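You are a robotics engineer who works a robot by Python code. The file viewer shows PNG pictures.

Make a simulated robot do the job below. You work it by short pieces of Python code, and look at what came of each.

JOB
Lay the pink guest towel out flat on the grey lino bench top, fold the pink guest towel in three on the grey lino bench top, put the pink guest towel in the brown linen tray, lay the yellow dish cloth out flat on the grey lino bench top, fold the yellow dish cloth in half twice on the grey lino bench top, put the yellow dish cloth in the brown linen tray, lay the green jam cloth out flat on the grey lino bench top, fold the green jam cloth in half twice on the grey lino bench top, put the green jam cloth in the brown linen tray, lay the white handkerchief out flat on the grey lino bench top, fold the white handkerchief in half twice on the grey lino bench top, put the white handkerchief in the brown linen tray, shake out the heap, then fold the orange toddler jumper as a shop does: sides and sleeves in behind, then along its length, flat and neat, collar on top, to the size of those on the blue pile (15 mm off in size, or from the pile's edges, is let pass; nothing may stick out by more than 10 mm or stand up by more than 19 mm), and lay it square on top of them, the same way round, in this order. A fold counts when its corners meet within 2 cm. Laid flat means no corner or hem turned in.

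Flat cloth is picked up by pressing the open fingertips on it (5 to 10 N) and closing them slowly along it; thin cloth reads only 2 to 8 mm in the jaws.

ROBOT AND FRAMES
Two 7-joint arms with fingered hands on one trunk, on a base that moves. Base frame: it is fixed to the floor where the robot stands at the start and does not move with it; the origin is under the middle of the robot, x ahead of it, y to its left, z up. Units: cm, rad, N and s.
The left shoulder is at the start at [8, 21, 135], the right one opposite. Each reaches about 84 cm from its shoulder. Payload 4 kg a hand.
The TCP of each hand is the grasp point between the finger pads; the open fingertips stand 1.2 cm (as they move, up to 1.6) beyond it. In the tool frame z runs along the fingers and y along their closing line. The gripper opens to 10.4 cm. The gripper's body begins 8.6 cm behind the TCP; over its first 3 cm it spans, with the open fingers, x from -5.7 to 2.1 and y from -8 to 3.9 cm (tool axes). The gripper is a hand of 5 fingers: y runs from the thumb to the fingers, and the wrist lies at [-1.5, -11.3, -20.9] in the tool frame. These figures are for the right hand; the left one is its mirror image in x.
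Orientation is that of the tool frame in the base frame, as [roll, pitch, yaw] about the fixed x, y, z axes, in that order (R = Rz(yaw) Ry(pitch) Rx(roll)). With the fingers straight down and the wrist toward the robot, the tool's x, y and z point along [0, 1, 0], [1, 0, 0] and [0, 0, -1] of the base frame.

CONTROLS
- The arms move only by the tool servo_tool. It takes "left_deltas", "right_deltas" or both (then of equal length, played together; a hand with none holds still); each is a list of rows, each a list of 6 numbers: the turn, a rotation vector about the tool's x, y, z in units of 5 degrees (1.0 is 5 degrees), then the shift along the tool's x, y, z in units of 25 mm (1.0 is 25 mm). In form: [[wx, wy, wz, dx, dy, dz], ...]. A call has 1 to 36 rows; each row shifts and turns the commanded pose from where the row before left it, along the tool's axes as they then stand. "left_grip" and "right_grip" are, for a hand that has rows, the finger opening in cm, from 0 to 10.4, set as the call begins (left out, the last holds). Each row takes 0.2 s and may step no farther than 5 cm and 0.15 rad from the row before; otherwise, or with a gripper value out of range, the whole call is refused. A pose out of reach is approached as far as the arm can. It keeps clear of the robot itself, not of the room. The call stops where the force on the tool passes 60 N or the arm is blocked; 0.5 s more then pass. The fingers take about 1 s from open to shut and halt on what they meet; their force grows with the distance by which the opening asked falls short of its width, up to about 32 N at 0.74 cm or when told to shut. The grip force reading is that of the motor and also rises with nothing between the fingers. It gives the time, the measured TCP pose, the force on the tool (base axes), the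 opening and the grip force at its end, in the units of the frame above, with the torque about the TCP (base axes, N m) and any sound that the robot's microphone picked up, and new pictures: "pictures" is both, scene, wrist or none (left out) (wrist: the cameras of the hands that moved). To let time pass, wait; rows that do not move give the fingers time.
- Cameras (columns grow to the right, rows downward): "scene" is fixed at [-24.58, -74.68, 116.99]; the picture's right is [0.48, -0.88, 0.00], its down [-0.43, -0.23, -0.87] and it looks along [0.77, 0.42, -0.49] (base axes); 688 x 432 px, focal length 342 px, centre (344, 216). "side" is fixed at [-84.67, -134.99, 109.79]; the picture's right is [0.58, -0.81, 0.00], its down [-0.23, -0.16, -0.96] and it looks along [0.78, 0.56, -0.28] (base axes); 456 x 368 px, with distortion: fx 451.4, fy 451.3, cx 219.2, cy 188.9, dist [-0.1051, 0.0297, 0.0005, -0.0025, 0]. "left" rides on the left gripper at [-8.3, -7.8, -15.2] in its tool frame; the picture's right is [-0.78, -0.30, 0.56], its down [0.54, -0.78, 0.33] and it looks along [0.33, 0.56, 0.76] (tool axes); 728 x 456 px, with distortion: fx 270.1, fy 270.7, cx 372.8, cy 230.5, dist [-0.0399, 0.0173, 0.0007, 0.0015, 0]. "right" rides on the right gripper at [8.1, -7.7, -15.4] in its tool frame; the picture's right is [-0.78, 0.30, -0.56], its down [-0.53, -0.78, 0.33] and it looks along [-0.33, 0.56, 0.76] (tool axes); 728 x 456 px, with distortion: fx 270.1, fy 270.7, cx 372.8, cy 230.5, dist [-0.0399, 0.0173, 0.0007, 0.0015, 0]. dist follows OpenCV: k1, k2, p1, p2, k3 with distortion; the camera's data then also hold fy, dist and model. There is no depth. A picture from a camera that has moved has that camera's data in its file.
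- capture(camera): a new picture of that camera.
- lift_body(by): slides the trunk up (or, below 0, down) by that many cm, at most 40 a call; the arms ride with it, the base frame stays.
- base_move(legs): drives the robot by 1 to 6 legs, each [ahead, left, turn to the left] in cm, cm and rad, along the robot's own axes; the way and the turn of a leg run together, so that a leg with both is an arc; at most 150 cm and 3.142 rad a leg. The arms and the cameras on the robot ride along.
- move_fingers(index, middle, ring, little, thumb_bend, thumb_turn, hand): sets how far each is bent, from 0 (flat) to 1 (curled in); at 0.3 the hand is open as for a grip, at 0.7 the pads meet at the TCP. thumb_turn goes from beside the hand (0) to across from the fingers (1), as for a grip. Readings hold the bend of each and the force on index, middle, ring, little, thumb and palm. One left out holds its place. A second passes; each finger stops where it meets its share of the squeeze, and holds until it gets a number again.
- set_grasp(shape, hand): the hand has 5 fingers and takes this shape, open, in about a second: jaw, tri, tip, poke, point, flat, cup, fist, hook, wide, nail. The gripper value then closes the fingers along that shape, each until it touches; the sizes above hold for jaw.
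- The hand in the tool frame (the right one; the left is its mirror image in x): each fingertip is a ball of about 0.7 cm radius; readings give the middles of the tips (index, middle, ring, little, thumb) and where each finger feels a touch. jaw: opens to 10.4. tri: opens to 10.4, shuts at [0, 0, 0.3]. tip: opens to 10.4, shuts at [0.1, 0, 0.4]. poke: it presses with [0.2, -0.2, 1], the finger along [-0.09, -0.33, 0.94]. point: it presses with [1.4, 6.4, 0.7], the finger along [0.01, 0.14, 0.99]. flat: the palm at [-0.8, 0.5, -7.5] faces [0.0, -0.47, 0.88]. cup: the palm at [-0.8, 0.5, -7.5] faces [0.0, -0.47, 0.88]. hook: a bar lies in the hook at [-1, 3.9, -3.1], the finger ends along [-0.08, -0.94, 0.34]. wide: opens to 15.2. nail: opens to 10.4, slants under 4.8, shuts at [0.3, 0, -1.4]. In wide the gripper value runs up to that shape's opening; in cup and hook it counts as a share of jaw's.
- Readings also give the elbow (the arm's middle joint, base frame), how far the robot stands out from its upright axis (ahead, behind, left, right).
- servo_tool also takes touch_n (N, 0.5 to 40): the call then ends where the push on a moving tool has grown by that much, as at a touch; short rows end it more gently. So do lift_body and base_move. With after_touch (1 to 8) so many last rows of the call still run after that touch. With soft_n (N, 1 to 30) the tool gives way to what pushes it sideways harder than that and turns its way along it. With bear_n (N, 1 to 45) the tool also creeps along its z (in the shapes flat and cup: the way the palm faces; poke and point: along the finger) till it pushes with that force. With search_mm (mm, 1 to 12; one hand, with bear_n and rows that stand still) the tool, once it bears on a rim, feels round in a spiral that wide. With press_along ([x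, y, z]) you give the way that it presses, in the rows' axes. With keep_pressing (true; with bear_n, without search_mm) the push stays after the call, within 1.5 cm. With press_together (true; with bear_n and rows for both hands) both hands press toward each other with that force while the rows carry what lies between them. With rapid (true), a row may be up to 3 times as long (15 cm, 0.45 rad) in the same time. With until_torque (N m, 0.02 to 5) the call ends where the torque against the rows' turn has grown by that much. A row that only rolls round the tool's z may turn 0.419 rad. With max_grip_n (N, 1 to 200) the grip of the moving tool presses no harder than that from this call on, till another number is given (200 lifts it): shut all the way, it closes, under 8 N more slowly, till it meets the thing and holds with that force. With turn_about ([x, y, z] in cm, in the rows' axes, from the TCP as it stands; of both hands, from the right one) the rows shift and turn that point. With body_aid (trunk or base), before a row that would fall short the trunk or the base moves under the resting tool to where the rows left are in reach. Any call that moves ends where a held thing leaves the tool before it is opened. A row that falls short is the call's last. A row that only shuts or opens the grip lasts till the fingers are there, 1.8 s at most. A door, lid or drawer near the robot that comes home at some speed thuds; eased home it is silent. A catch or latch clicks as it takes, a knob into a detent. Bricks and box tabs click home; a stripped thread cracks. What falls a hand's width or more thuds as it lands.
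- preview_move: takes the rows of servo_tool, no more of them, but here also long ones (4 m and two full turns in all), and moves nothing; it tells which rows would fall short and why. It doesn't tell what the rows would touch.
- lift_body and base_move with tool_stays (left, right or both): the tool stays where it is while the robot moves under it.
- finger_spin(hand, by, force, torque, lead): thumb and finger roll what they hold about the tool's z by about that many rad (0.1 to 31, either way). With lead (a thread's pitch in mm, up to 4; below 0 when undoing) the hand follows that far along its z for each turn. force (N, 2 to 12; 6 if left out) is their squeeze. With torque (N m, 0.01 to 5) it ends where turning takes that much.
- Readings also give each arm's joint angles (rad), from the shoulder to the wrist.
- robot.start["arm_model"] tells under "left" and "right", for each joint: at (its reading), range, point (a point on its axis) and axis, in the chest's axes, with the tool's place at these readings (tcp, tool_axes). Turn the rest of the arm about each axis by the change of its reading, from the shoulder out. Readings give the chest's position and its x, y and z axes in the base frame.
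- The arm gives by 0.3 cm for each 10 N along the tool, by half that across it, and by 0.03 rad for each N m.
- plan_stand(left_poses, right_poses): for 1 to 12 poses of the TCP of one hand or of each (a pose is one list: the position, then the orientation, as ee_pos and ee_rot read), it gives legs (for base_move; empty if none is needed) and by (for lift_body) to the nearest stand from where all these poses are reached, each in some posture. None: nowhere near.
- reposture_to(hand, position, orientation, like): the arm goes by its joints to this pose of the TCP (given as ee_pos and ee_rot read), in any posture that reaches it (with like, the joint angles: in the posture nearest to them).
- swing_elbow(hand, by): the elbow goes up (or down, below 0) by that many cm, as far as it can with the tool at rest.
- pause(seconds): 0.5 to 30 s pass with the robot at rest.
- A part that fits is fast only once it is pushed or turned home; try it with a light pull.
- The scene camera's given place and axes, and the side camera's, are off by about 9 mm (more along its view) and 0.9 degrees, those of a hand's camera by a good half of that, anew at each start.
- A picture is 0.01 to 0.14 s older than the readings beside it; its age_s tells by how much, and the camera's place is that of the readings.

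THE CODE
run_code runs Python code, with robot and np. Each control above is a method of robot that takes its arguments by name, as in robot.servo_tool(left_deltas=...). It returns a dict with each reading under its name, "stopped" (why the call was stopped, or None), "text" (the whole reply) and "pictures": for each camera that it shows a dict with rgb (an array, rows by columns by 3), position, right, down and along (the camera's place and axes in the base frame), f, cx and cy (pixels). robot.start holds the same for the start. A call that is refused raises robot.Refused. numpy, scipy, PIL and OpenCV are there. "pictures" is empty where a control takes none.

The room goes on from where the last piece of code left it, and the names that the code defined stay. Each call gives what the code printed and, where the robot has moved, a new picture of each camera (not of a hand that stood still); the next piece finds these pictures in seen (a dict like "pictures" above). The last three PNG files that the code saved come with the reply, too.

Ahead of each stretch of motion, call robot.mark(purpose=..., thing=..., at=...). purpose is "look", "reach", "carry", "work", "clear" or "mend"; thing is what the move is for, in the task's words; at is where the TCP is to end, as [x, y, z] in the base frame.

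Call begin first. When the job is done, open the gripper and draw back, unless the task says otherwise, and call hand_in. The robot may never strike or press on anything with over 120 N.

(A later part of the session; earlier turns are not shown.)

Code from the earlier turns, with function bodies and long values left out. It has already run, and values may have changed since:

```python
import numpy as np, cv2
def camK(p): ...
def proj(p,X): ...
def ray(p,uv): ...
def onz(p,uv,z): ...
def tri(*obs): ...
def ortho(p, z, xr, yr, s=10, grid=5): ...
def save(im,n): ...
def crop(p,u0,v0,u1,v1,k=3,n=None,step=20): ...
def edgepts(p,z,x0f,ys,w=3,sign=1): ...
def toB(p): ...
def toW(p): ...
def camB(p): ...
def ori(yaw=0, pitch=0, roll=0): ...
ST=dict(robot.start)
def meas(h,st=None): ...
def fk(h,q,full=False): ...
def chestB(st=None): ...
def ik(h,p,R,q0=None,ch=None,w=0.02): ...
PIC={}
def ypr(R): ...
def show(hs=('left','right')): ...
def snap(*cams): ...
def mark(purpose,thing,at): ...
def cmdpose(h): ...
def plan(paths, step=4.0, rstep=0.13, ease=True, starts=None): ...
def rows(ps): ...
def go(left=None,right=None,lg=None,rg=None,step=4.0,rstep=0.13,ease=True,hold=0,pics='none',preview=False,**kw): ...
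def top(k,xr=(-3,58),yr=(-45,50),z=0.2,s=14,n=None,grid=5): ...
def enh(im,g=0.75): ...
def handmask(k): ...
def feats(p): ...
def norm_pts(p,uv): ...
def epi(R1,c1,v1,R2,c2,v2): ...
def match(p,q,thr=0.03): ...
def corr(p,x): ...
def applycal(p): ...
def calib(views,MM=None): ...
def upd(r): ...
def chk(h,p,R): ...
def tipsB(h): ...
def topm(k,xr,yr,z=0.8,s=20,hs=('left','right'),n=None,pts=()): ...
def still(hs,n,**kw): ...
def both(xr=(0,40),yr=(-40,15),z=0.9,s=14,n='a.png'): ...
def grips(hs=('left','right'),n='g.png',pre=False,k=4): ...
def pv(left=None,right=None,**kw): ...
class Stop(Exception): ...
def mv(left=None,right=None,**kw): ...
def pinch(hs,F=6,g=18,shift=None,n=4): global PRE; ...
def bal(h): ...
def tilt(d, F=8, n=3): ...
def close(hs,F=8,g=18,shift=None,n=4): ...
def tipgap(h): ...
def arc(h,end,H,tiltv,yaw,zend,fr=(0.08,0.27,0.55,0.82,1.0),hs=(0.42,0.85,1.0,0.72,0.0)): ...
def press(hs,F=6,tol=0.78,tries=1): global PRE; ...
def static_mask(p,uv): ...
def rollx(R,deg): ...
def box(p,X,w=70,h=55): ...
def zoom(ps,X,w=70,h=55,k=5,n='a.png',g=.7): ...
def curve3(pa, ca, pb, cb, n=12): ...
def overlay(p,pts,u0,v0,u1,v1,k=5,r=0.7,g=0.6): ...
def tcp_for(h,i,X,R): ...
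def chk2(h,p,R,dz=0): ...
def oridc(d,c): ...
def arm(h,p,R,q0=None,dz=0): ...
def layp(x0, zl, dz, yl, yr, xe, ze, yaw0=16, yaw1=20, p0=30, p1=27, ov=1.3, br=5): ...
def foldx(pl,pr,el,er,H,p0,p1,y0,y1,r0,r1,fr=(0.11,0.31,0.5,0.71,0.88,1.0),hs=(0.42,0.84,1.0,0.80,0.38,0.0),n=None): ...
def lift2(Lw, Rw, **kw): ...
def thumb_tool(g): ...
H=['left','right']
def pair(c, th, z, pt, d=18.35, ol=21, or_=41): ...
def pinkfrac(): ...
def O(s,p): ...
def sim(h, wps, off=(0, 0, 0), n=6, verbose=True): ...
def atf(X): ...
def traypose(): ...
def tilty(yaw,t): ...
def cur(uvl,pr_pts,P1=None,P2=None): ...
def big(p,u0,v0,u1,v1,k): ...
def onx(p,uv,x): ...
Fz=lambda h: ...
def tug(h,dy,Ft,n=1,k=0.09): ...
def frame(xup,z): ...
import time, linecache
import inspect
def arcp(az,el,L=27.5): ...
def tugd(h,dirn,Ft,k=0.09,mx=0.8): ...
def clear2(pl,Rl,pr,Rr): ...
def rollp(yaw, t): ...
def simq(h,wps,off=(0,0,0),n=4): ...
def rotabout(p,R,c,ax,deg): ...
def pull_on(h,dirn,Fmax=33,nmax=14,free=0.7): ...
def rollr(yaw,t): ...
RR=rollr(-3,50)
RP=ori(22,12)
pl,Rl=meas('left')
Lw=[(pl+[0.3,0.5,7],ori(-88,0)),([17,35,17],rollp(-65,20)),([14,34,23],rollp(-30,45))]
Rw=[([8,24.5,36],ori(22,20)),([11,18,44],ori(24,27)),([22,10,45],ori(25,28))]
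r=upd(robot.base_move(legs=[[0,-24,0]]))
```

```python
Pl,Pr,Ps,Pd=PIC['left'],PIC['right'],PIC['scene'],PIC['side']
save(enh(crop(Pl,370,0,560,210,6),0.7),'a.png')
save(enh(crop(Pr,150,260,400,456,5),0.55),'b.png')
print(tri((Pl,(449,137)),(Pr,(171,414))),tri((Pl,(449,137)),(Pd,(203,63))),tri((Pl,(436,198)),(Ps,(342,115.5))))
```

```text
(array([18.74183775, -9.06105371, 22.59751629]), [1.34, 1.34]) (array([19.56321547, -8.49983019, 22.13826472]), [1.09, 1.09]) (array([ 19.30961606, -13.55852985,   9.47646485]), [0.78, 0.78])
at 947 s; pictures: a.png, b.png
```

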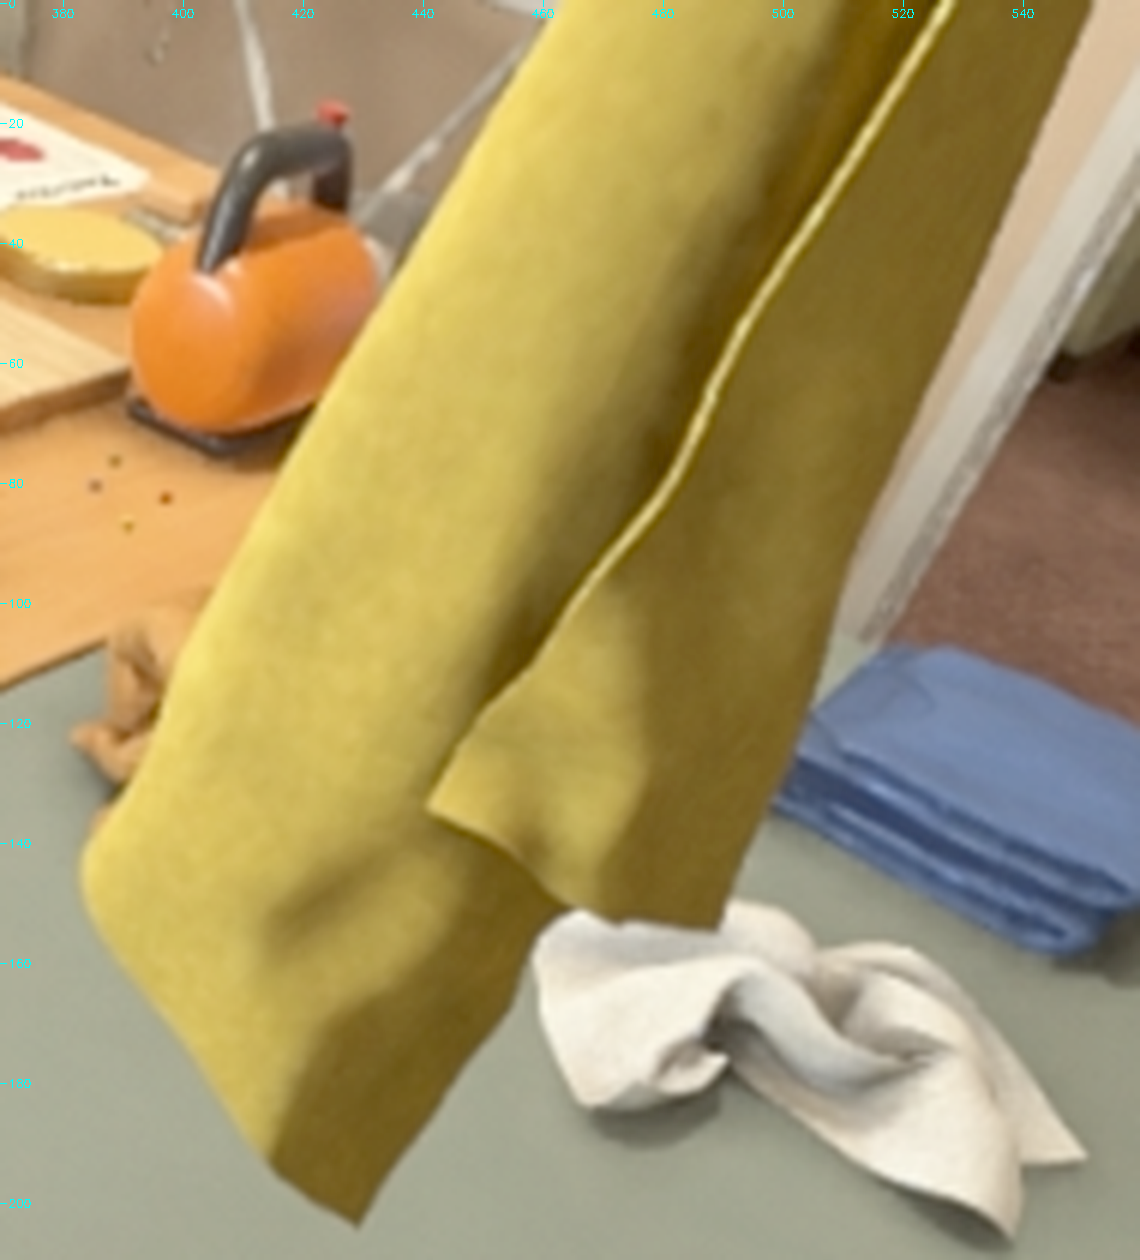

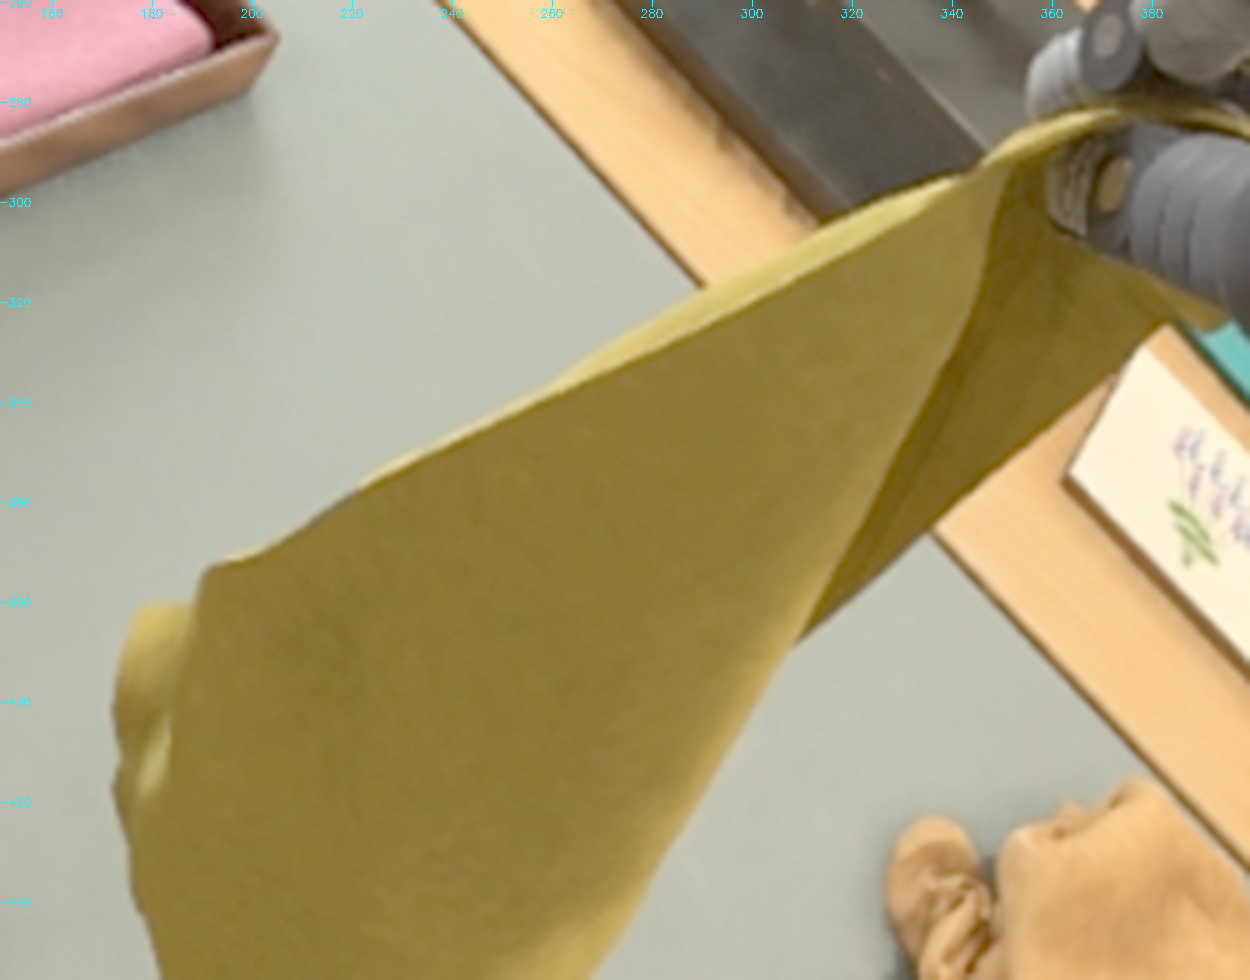

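```python
print('A',tri((Pl,(441,134)),(Pr,(191,373))),tri((Pl,(441,134)),(Pd,(203,63))))
print(curve3(Pl,[(441,134),(462,104),(480,82),(495,50),(527,0)],Pr,[(191,373),(222,357),(270,333),(346,293)],7).round(1))
print(curve3(Pl,[(441,134),(455,142),(468,152),(489,154)],Pr,[(191,373),(184,405),(176,425),(182,456)],5).round(1))
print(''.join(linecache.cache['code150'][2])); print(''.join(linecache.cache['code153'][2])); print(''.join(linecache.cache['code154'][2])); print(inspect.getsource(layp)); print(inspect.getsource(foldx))
```

```text
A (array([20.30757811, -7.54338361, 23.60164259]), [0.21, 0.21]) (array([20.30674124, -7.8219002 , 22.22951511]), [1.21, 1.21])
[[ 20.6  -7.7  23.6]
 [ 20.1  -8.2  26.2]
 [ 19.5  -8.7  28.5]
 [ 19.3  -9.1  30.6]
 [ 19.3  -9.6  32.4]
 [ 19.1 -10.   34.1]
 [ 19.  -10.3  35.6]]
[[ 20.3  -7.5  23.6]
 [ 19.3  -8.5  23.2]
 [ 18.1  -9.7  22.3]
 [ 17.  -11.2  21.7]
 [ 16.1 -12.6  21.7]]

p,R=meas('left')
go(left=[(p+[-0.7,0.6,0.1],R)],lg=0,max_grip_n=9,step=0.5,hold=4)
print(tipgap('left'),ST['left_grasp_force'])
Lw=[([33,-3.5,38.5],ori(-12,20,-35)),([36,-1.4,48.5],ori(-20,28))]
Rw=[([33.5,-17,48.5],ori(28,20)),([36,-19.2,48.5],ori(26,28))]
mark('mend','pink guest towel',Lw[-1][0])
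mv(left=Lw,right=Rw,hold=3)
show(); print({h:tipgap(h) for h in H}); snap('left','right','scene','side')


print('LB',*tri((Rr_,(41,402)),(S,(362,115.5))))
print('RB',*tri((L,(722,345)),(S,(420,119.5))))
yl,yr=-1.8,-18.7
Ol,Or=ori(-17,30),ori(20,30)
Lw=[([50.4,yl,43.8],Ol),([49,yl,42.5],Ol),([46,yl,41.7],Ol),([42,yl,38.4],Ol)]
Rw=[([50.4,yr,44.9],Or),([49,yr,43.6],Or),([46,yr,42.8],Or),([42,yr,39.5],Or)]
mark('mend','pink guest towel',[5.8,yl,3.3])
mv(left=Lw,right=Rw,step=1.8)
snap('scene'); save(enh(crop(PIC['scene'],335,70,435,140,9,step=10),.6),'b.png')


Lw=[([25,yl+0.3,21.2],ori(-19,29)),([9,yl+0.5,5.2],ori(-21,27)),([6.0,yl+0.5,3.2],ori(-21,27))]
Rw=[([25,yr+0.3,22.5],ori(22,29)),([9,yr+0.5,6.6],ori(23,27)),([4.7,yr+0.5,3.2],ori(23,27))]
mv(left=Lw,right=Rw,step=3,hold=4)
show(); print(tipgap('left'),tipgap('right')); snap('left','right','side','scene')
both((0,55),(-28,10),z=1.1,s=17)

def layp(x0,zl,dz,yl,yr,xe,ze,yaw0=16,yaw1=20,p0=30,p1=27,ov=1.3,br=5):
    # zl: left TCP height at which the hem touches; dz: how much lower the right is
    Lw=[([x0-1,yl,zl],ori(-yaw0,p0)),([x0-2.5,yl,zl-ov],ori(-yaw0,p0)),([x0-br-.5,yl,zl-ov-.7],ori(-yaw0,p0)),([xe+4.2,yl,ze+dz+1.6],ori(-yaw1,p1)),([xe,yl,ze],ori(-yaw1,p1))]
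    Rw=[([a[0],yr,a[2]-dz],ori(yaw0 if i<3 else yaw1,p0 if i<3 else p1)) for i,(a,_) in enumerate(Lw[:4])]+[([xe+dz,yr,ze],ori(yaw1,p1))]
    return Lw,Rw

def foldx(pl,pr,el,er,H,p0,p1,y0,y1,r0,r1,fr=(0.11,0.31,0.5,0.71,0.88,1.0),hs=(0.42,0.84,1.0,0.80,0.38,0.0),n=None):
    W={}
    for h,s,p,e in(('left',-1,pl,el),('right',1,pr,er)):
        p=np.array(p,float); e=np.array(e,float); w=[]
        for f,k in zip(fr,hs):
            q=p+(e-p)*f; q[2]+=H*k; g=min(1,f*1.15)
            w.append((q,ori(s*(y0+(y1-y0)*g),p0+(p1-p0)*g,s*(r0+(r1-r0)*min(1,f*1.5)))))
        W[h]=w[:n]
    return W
at 947 s; pictures: none, as the robot has not moved
```

```python
RG=rollp(-38,70); tg=np.array([19.0,-9.0,24.8])
Lw=[([20,4,25.5],rollp(-36,60)),(tg-RG[:,2]*6,RG),(tg,RG)]
print(simq('left',Lw),clear2(tg,RG,*meas('right')))
mark('reach','yellow dish cloth',tg)
r=mv(left=Lw,step=2.5,lg=3.6,hold=1)
show(['left']); snap('left','right')
save(np.hstack([overlay(PIC['left'],tipsB('left'),290,190,490,390,4),overlay(PIC['right'],tipsB('left'),90,256,290,456,4)]),'a.png')
```

```text
(0.0, np.float64(0.51), array([-4., 28., 30.]), array([ 0.53,  1.1 , -1.29,  1.02,  2.3 , -1.14, -0.12])) (np.float64(15.136891959992372), 9, 0)
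left p [19.06 -8.98 24.89] ypr [-38.    0.  -70.2] F [-0.6  0.   0.5] gap 3.68 gf 0.1 ff [0.1, 0.0, 0.0, 0.1, 0.0, 0.0] elb [-5. 28. 30.]
at 953 s; pictures: scene, left, side, a.png
```

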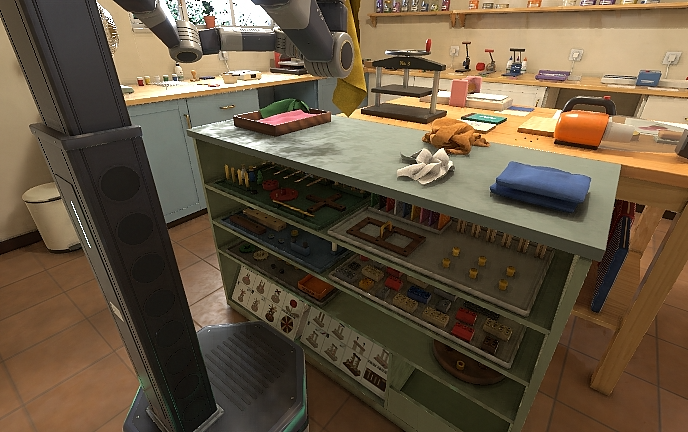

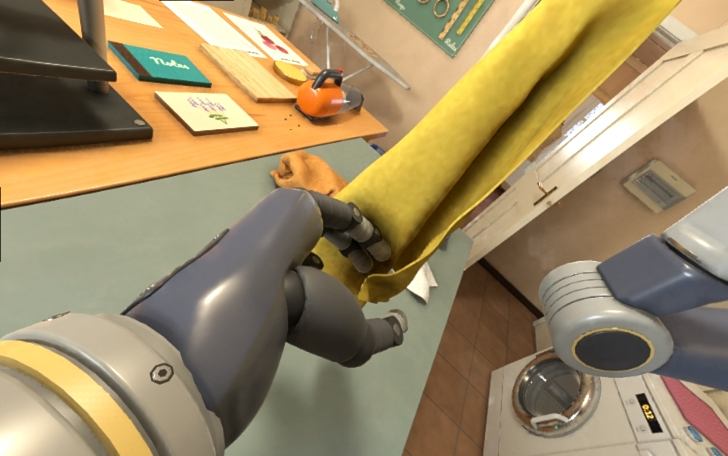

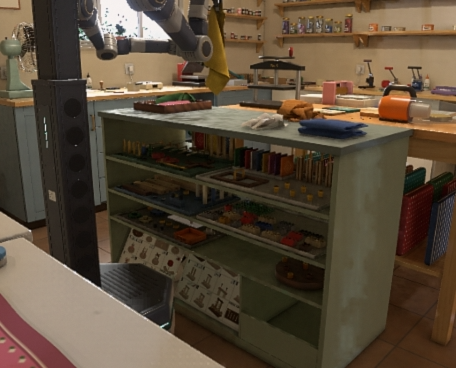

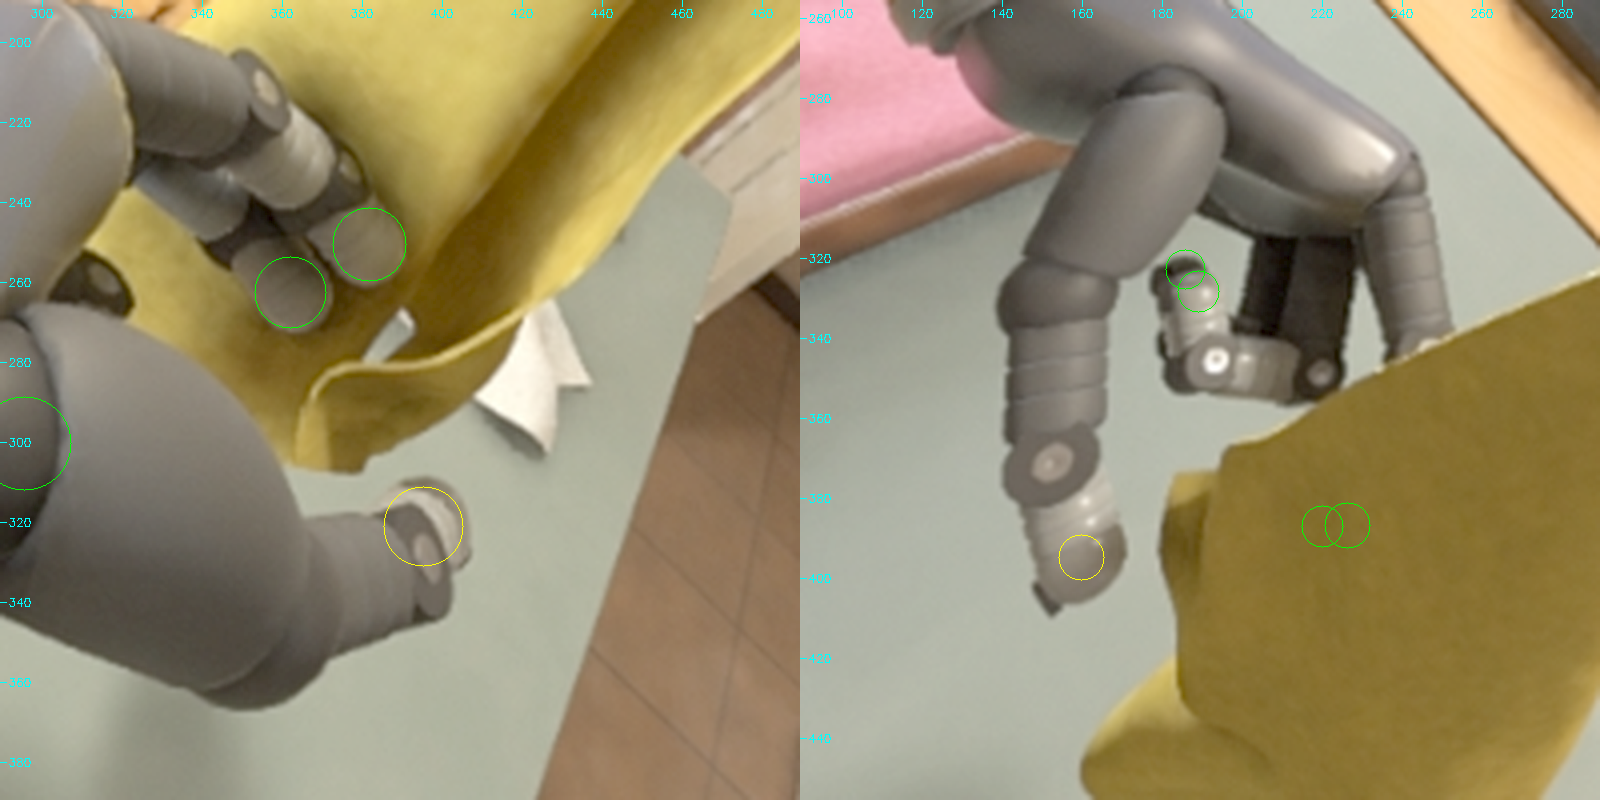

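```python
r=upd(robot.servo_tool(left_deltas=[[0.]*6]*5,left_grip=0,max_grip_n=10)); print(r['stopped'],tipgap('left'),ST['left_grasp_force'])
snap('left'); save(enh(crop(PIC['left'],290,190,490,390,4),0.7),'a.png')
Lw=[([24,-2.5,30],ori(-26,12,-45)),([31,0.3,33.5],ori(-19,26,-10)),([37,0.6,33],ori(-17,30))]
Rw=[([26,-16.5,40],ori(24,28)),([32,-19.2,34],ori(21,29)),([37,-19.5,32.2],ori(19,30))]
print([round(np.linalg.norm(np.array(a[0])-b[0]),1) for a,b in zip(Lw,Rw)],[round(clear2(*a,*b)[0],1) for a,b in zip(Lw,Rw)])
mark('carry','yellow dish cloth',Lw[-1][0])
r=mv(left=Lw,right=Rw,step=2.6,hold=4)
show(H); print(tipgap('left'),tipgap('right')); snap('left','right','scene','side')
save(np.hstack([enh(crop(PIC['scene'],310,0,440,150,7),0.7),enh(crop(PIC['side'],185,10,285,127,9),0.7)[:1050]]),'c.png')
```

```text
None [0.92, 1.01] 10.0
[np.float64(17.3), np.float64(19.5), np.float64(20.1)] [np.float64(12.7), np.float64(10.2), np.float64(7.2)]
left p [36.93  0.52 32.96] ypr [-16.9  30.1   0. ] F [-0.  -0.6 -1. ] gap 0.0 gf 10.1 ff [0.1, 0.1, 0.0, 0.0, 0.1, 0.1] elb [-2. 31. 47.]
right p [ 36.87 -19.51  32.46] ypr [18.8 30.1 -0. ] F [-0.6  0.2 -0.3] gap 0.02 gf 10.6 ff [0.0, 0.0, 0.0, 0.0, 0.0, 0.0] elb [ -4. -27.  24.]
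[0.94, 0.8] [1.08, 0.65]
at 964 s; pictures: scene, right, left, side, a.png, c.png
```

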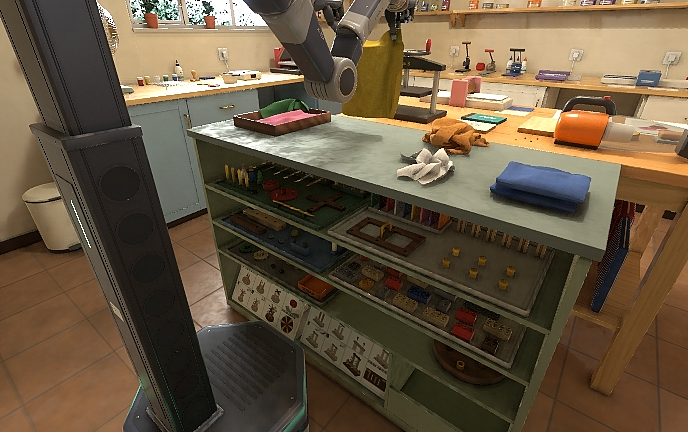

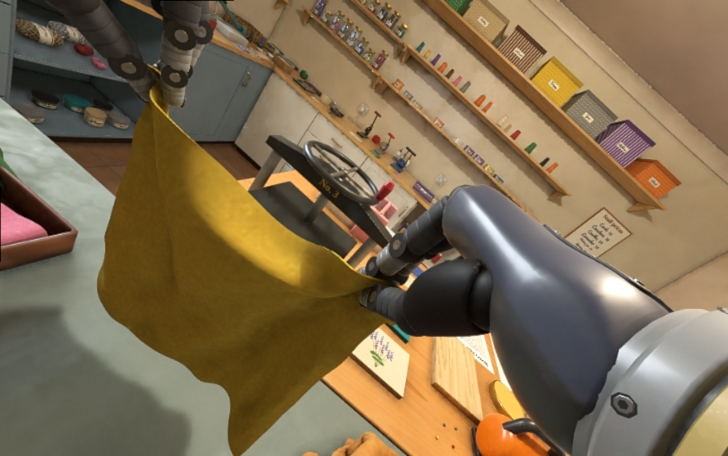

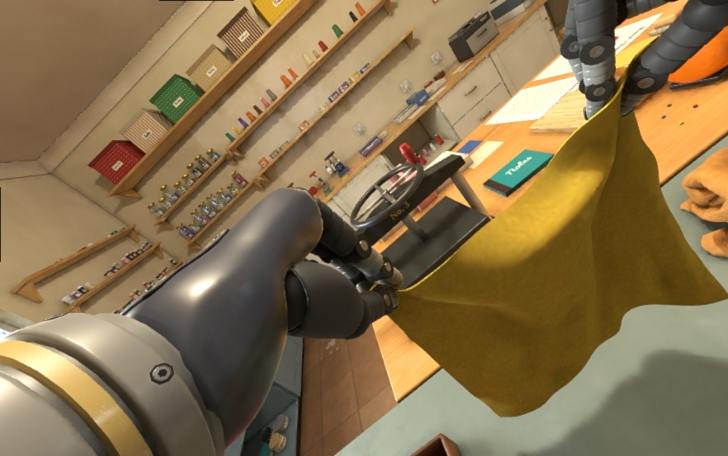

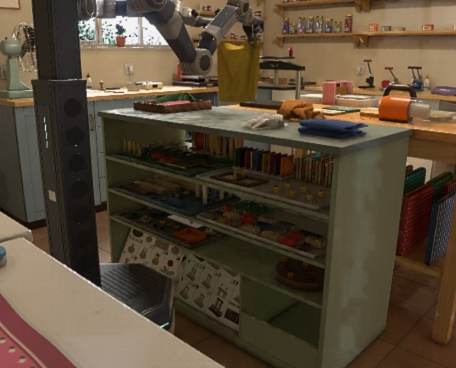

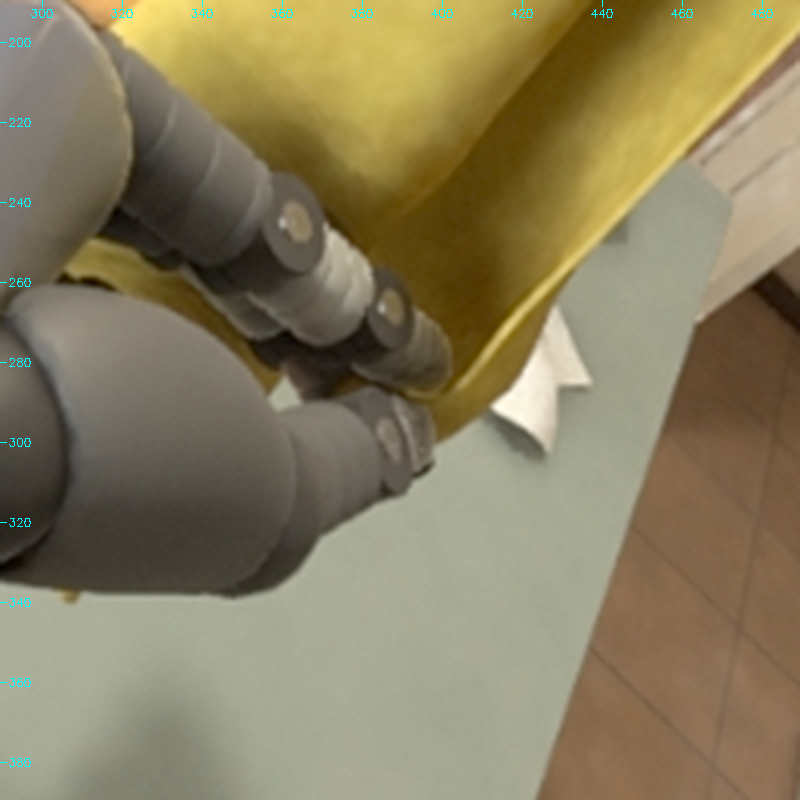

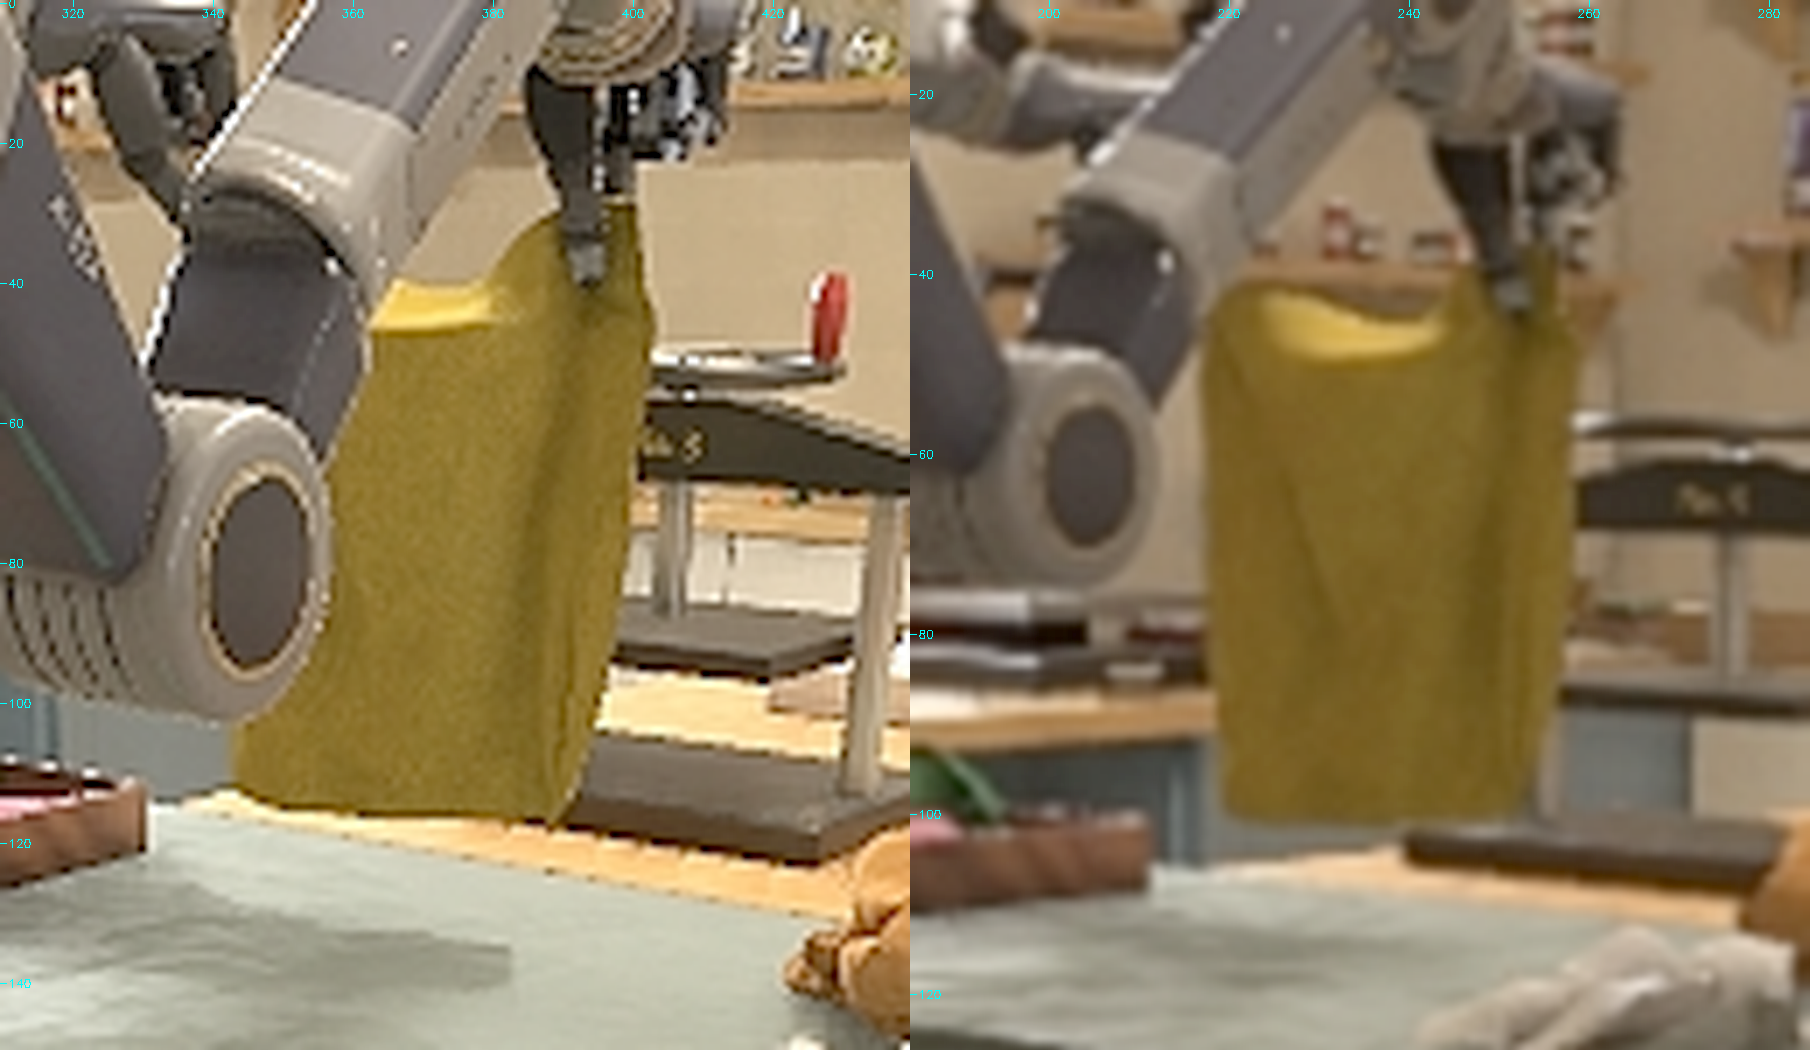

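```python
import time, linecache
snap('scene','side','left','right'); show()
save(np.hstack([PIC['left']['rgb'],PIC['right']['rgb']]),'a.png')
save(PIC['scene']['rgb'],'b.png'); save(PIC['side']['rgb'],'c.png')
```

```text
left p [36.93  0.52 32.96] ypr [-16.9  30.1   0. ] F [-0.  -0.6 -1. ] gap 0.0 gf 10.1 ff [0.1, 0.1, 0.0, 0.0, 0.1, 0.1] elb [-2. 31. 47.]
right p [ 36.87 -19.51  32.46] ypr [18.8 30.1 -0. ] F [-0.6  0.2 -0.3] gap 0.02 gf 10.6 ff [0.0, 0.0, 0.0, 0.0, 0.0, 0.0] elb [ -4. -27.  24.]
at 965 s; pictures: a.png, b.png, c.png
```

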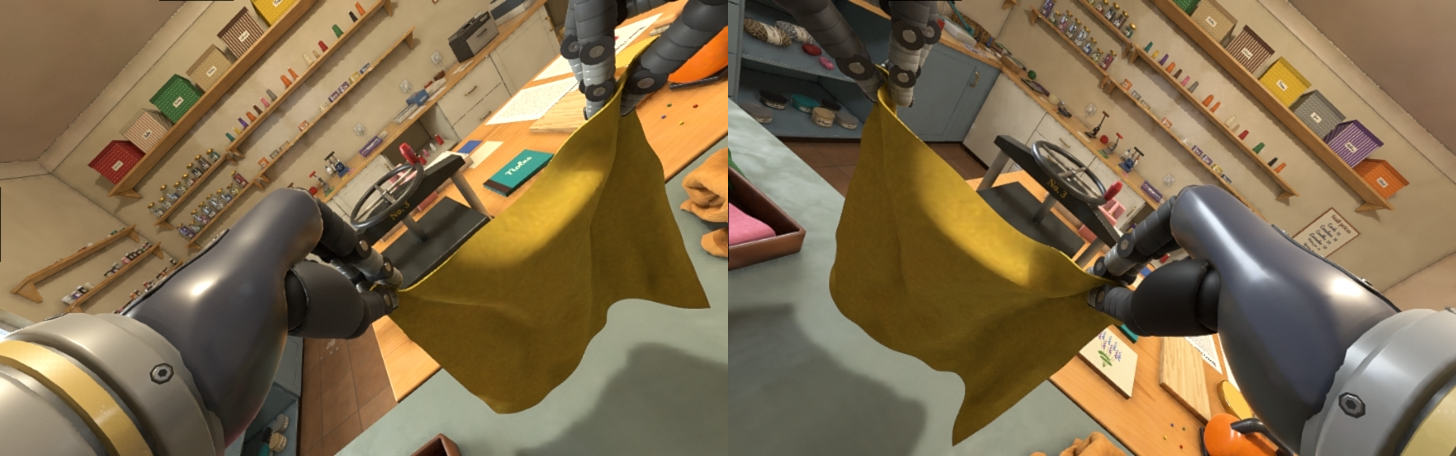

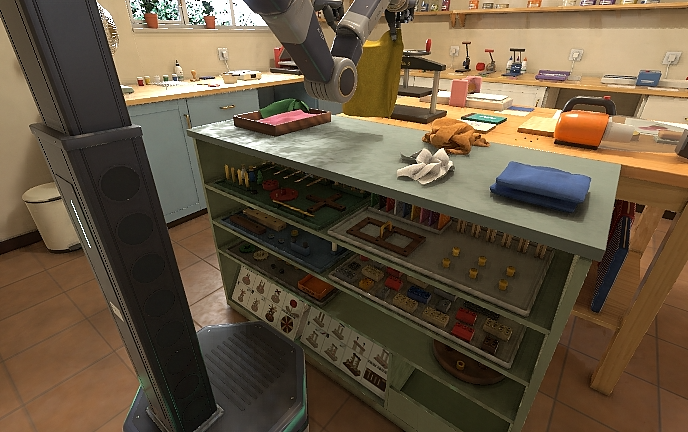

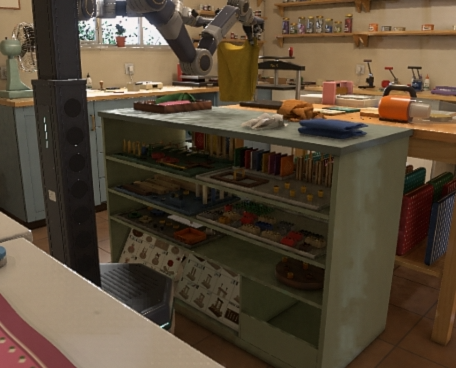

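```python
L,R_=PIC['left'],PIC['right']
print(tri((L,(710,308)),(R_,(226,445))))
save(np.hstack([enh(crop(L,380,200,728,456,3),0.6),enh(crop(R_,80,200,428,456,3),0.6)]),'a.png')
save(np.hstack([enh(crop(PIC['side'],200,20,290,120,8,step=10),0.6),enh(crop(PIC['scene'],330,25,430,125,8,step=10),0.6)]),'b.png')
```

```text
(array([ 35.4712746 , -20.37017351,   7.08246122]), [0.16, 0.16])
at 965 s; pictures: b.png
```

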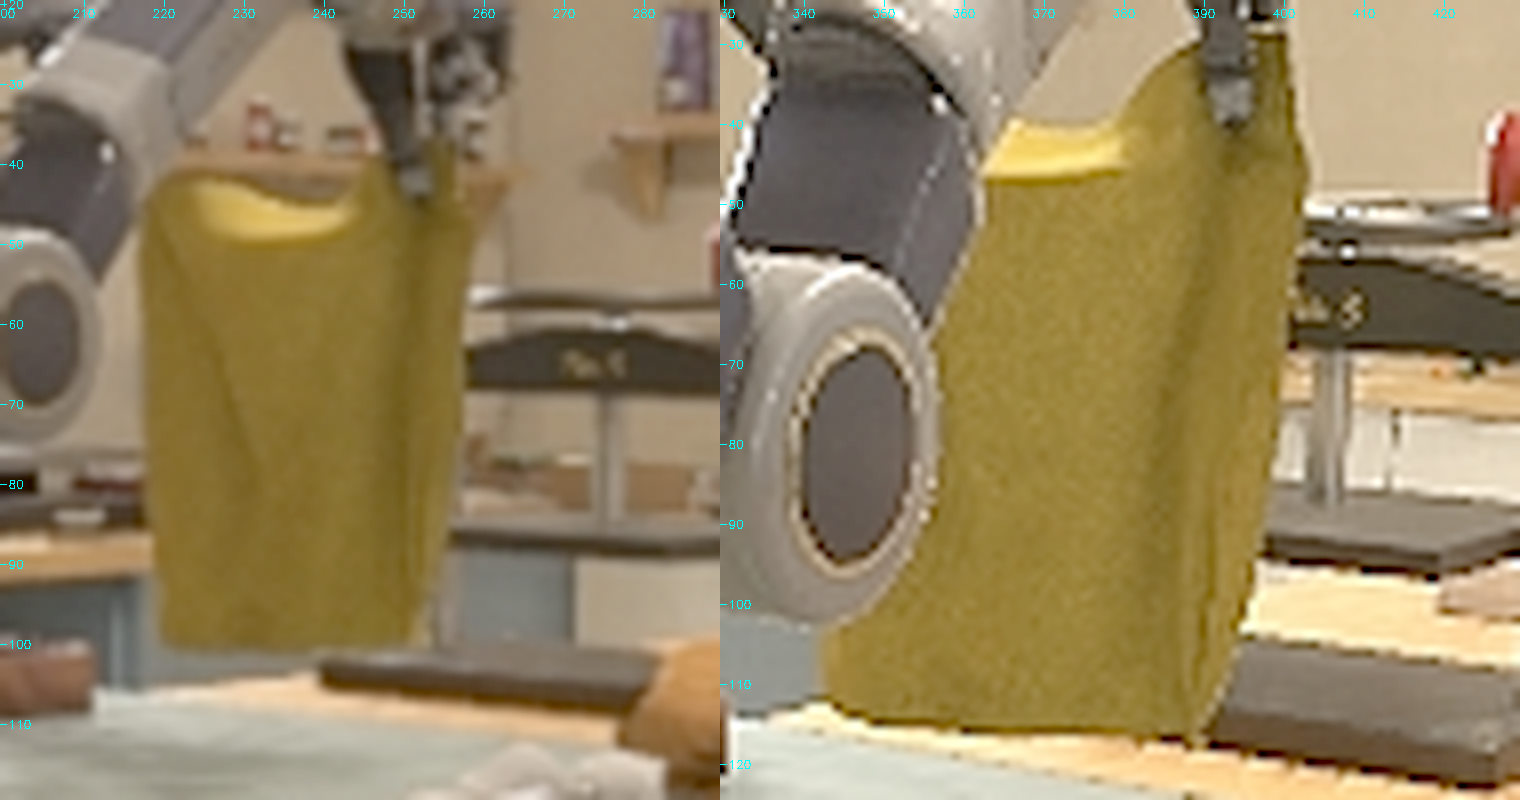

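```python
save(np.hstack([enh(crop(L,380,200,728,456,2),0.55),enh(crop(R_,80,200,428,456,2),0.55)]),'a2.png')
for uv in [(470,392),(490,409),(505,414),(525,409),(550,392),(570,378),(590,340),(606,322),(608,303)]:
    print(uv,onz(L,uv,6.8).round(1))
for uv in [(102,280),(108,303),(125,318),(160,335),(185,362),(215,372),(232,375),(238,400)]:
    print(uv,onz(R_,uv,6.8).round(1))
```

```text
(470, 392) [43.8  4.3  6.8]
(490, 409) [40.7  3.3  6.8]
(505, 414) [39.3  2.1  6.8]
(525, 409) [38.4 -0.1  6.8]
(550, 392) [38.2 -3.5  6.8]
(570, 378) [38.  -6.1  6.8]
(590, 340) [ 39.6 -10.9   6.8]
(606, 322) [ 40.  -13.7   6.8]
(608, 303) [ 41.4 -15.8   6.8]
(102, 280) [39.9  2.3  6.8]
(108, 303) [38.5 -0.6  6.8]
(125, 318) [38.5 -3.1  6.8]
(160, 335) [39.5 -6.9  6.8]
(185, 362) [ 39.1 -11.1   6.8]
(215, 372) [ 40.3 -14.4   6.8]
(232, 375) [ 41.3 -16.1   6.8]
(238, 400) [ 39.7 -18.5   6.8]
at 965 s; pictures: a2.png
```

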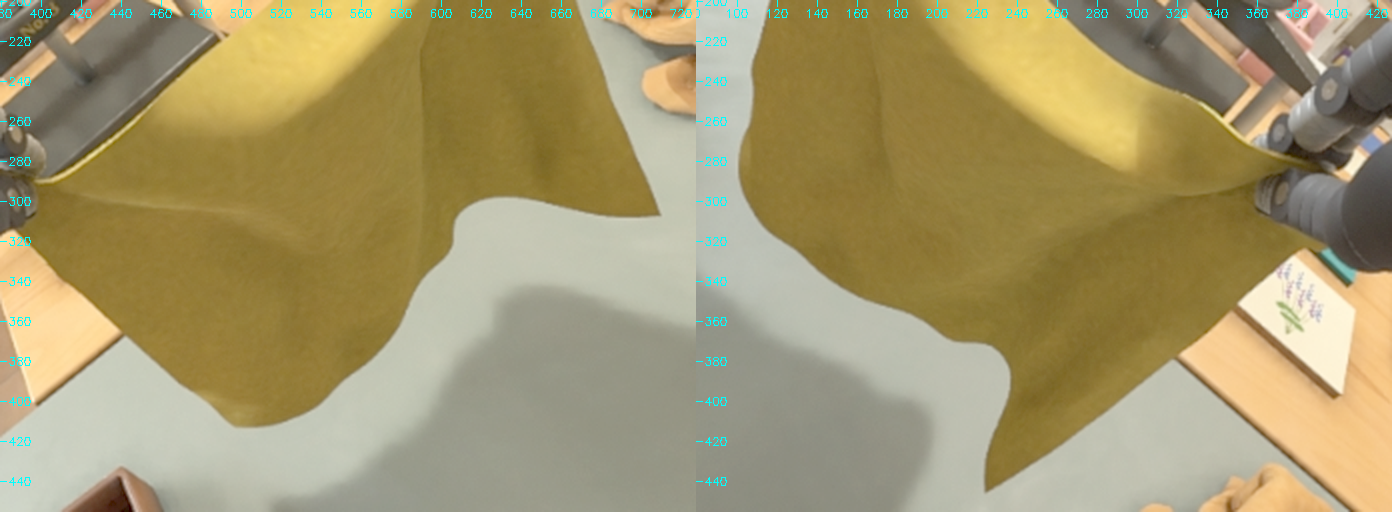

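```python
Lw,Rw=layp(38,26.7,0.7,1.0,-20.0,5.5,3.3)
Rw[-1]=([6.6,-20.0,3.3],Rw[-1][1])
print([np.round(w[0],1).tolist() for w in Lw]); print([np.round(w[0],1).tolist() for w in Rw])
print(simq('left',Lw),simq('right',Rw))
mark('work','yellow dish cloth',Lw[-1][0])
mv(left=Lw,right=Rw,step=2.2,hold=2)
show(); snap('scene','left','right'); both((-2,42),(-30,12),z=0.8,s=16)
```

```text
[[37.0, 1.0, 26.7], [35.5, 1.0, 25.4], [32.5, 1.0, 24.7], [9.7, 1.0, 5.6], [5.5, 1.0, 3.3]]
[[37.0, -20.0, 26.0], [35.5, -20.0, 24.7], [32.5, -20.0, 24.0], [9.7, -20.0, 4.9], [6.6, -20.0, 3.3]]
(0.0, np.float64(0.0), array([-23.,  36.,  25.]), array([ 1.42,  0.82, -2.57,  1.94, -0.82, -0.75,  1.59])) (0.0, np.float64(0.64), array([-41., -32.,  18.]), array([-0.22, -0.48,  0.08,  1.92,  0.56, -0.39, -0.58]))
left p [5.53 1.14 3.37] ypr [-20.1  26.9   0.4] F [-0.2 -0.   0.3] gap 0.0 gf 9.8 ff [0.1, 0.1, 0.0, 0.2, 0.0, 0.0] elb [-42.  10.  20.]
right p [  6.64 -20.18   3.02] ypr [20.4 26.8 -0.3] F [-0.7  0.2  0.4] gap 0.02 gf 10.0 ff [0.0, 0.0, 0.0, 0.1, 0.0, 0.0] elb [-41. -32.  19.]
at 972 s; pictures: scene, right, left, side, a.png
```

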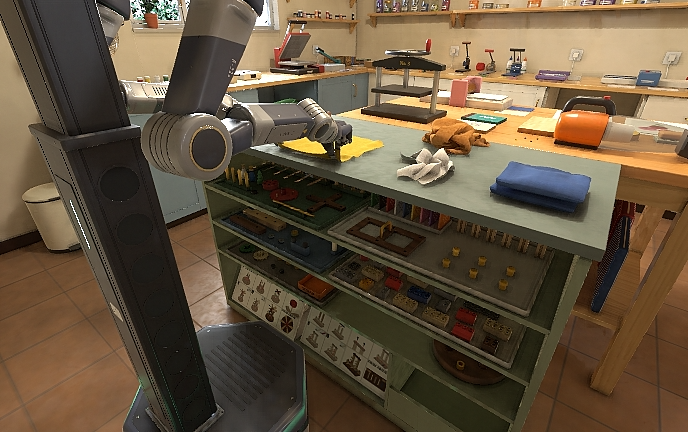

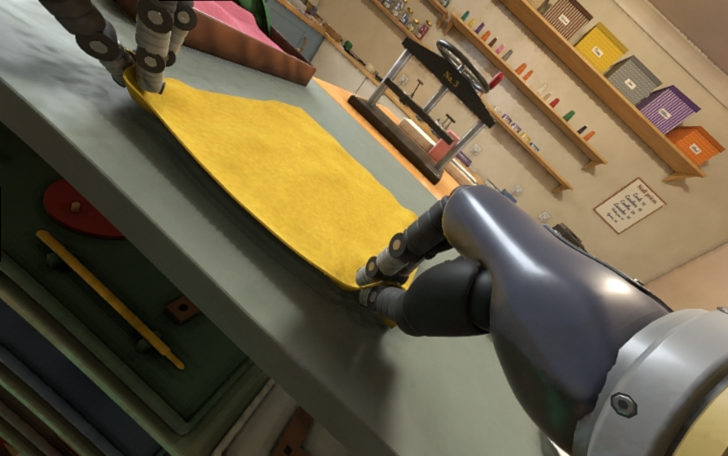

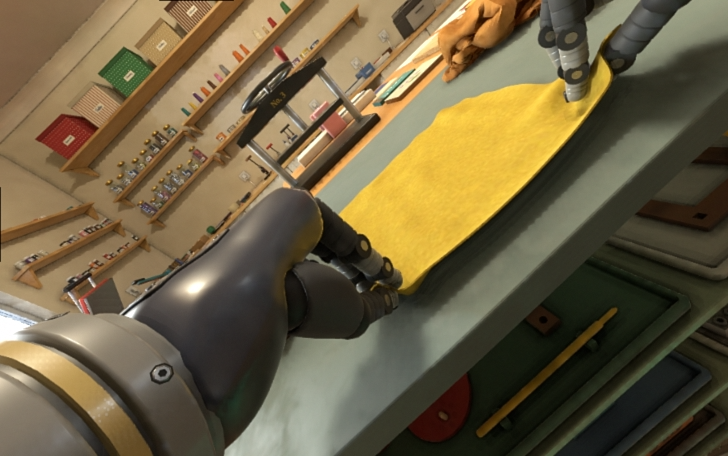

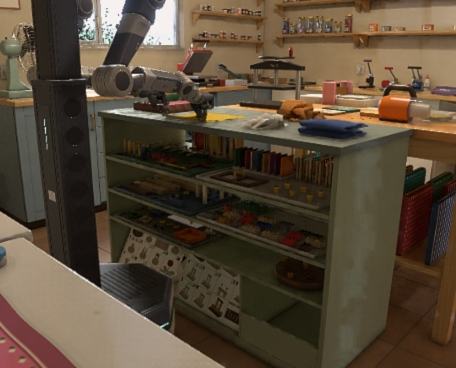

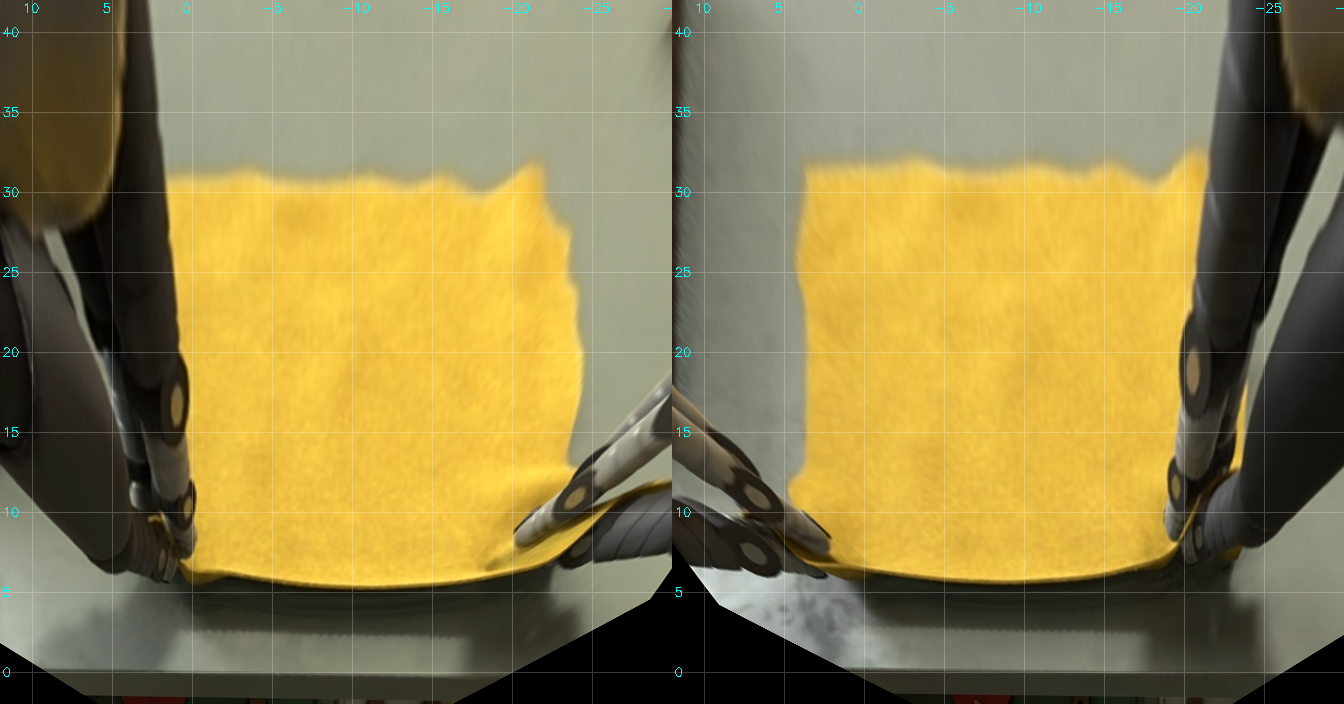

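```python
mark('clear','yellow dish cloth',[2,2,6])
pl,Rl=cmdpose('left'); pr,Rr=cmdpose('right')
r=go(left=[(pl+[-0.6,0.2,0.15],ori(-20,24))],right=[(pr+[-0.6,-0.2,0.3],ori(20,24))],lg=4.0,rg=4.0,hold=3)
show(); grips(k=3)
```

```text
left p [4.92 1.44 3.56] ypr [-19.9  24.3  -0.2] F [ 1.   0.8 -0.2] gap 4.03 gf 0.1 ff [0.1, 0.1, 0.1, 0.1, 0.0, 0.0] elb [-42.   8.  20.]
right p [  6.15 -20.4    3.36] ypr [19.8 24.4 -0.1] F [0.  0.  1.6] gap 4.0 gf 0.0 ff [0.0, 0.1, 0.0, 0.1, 1.2, 0.0] elb [-41. -31.  19.]
at 974 s; pictures: scene, right, left, side, g.png
```

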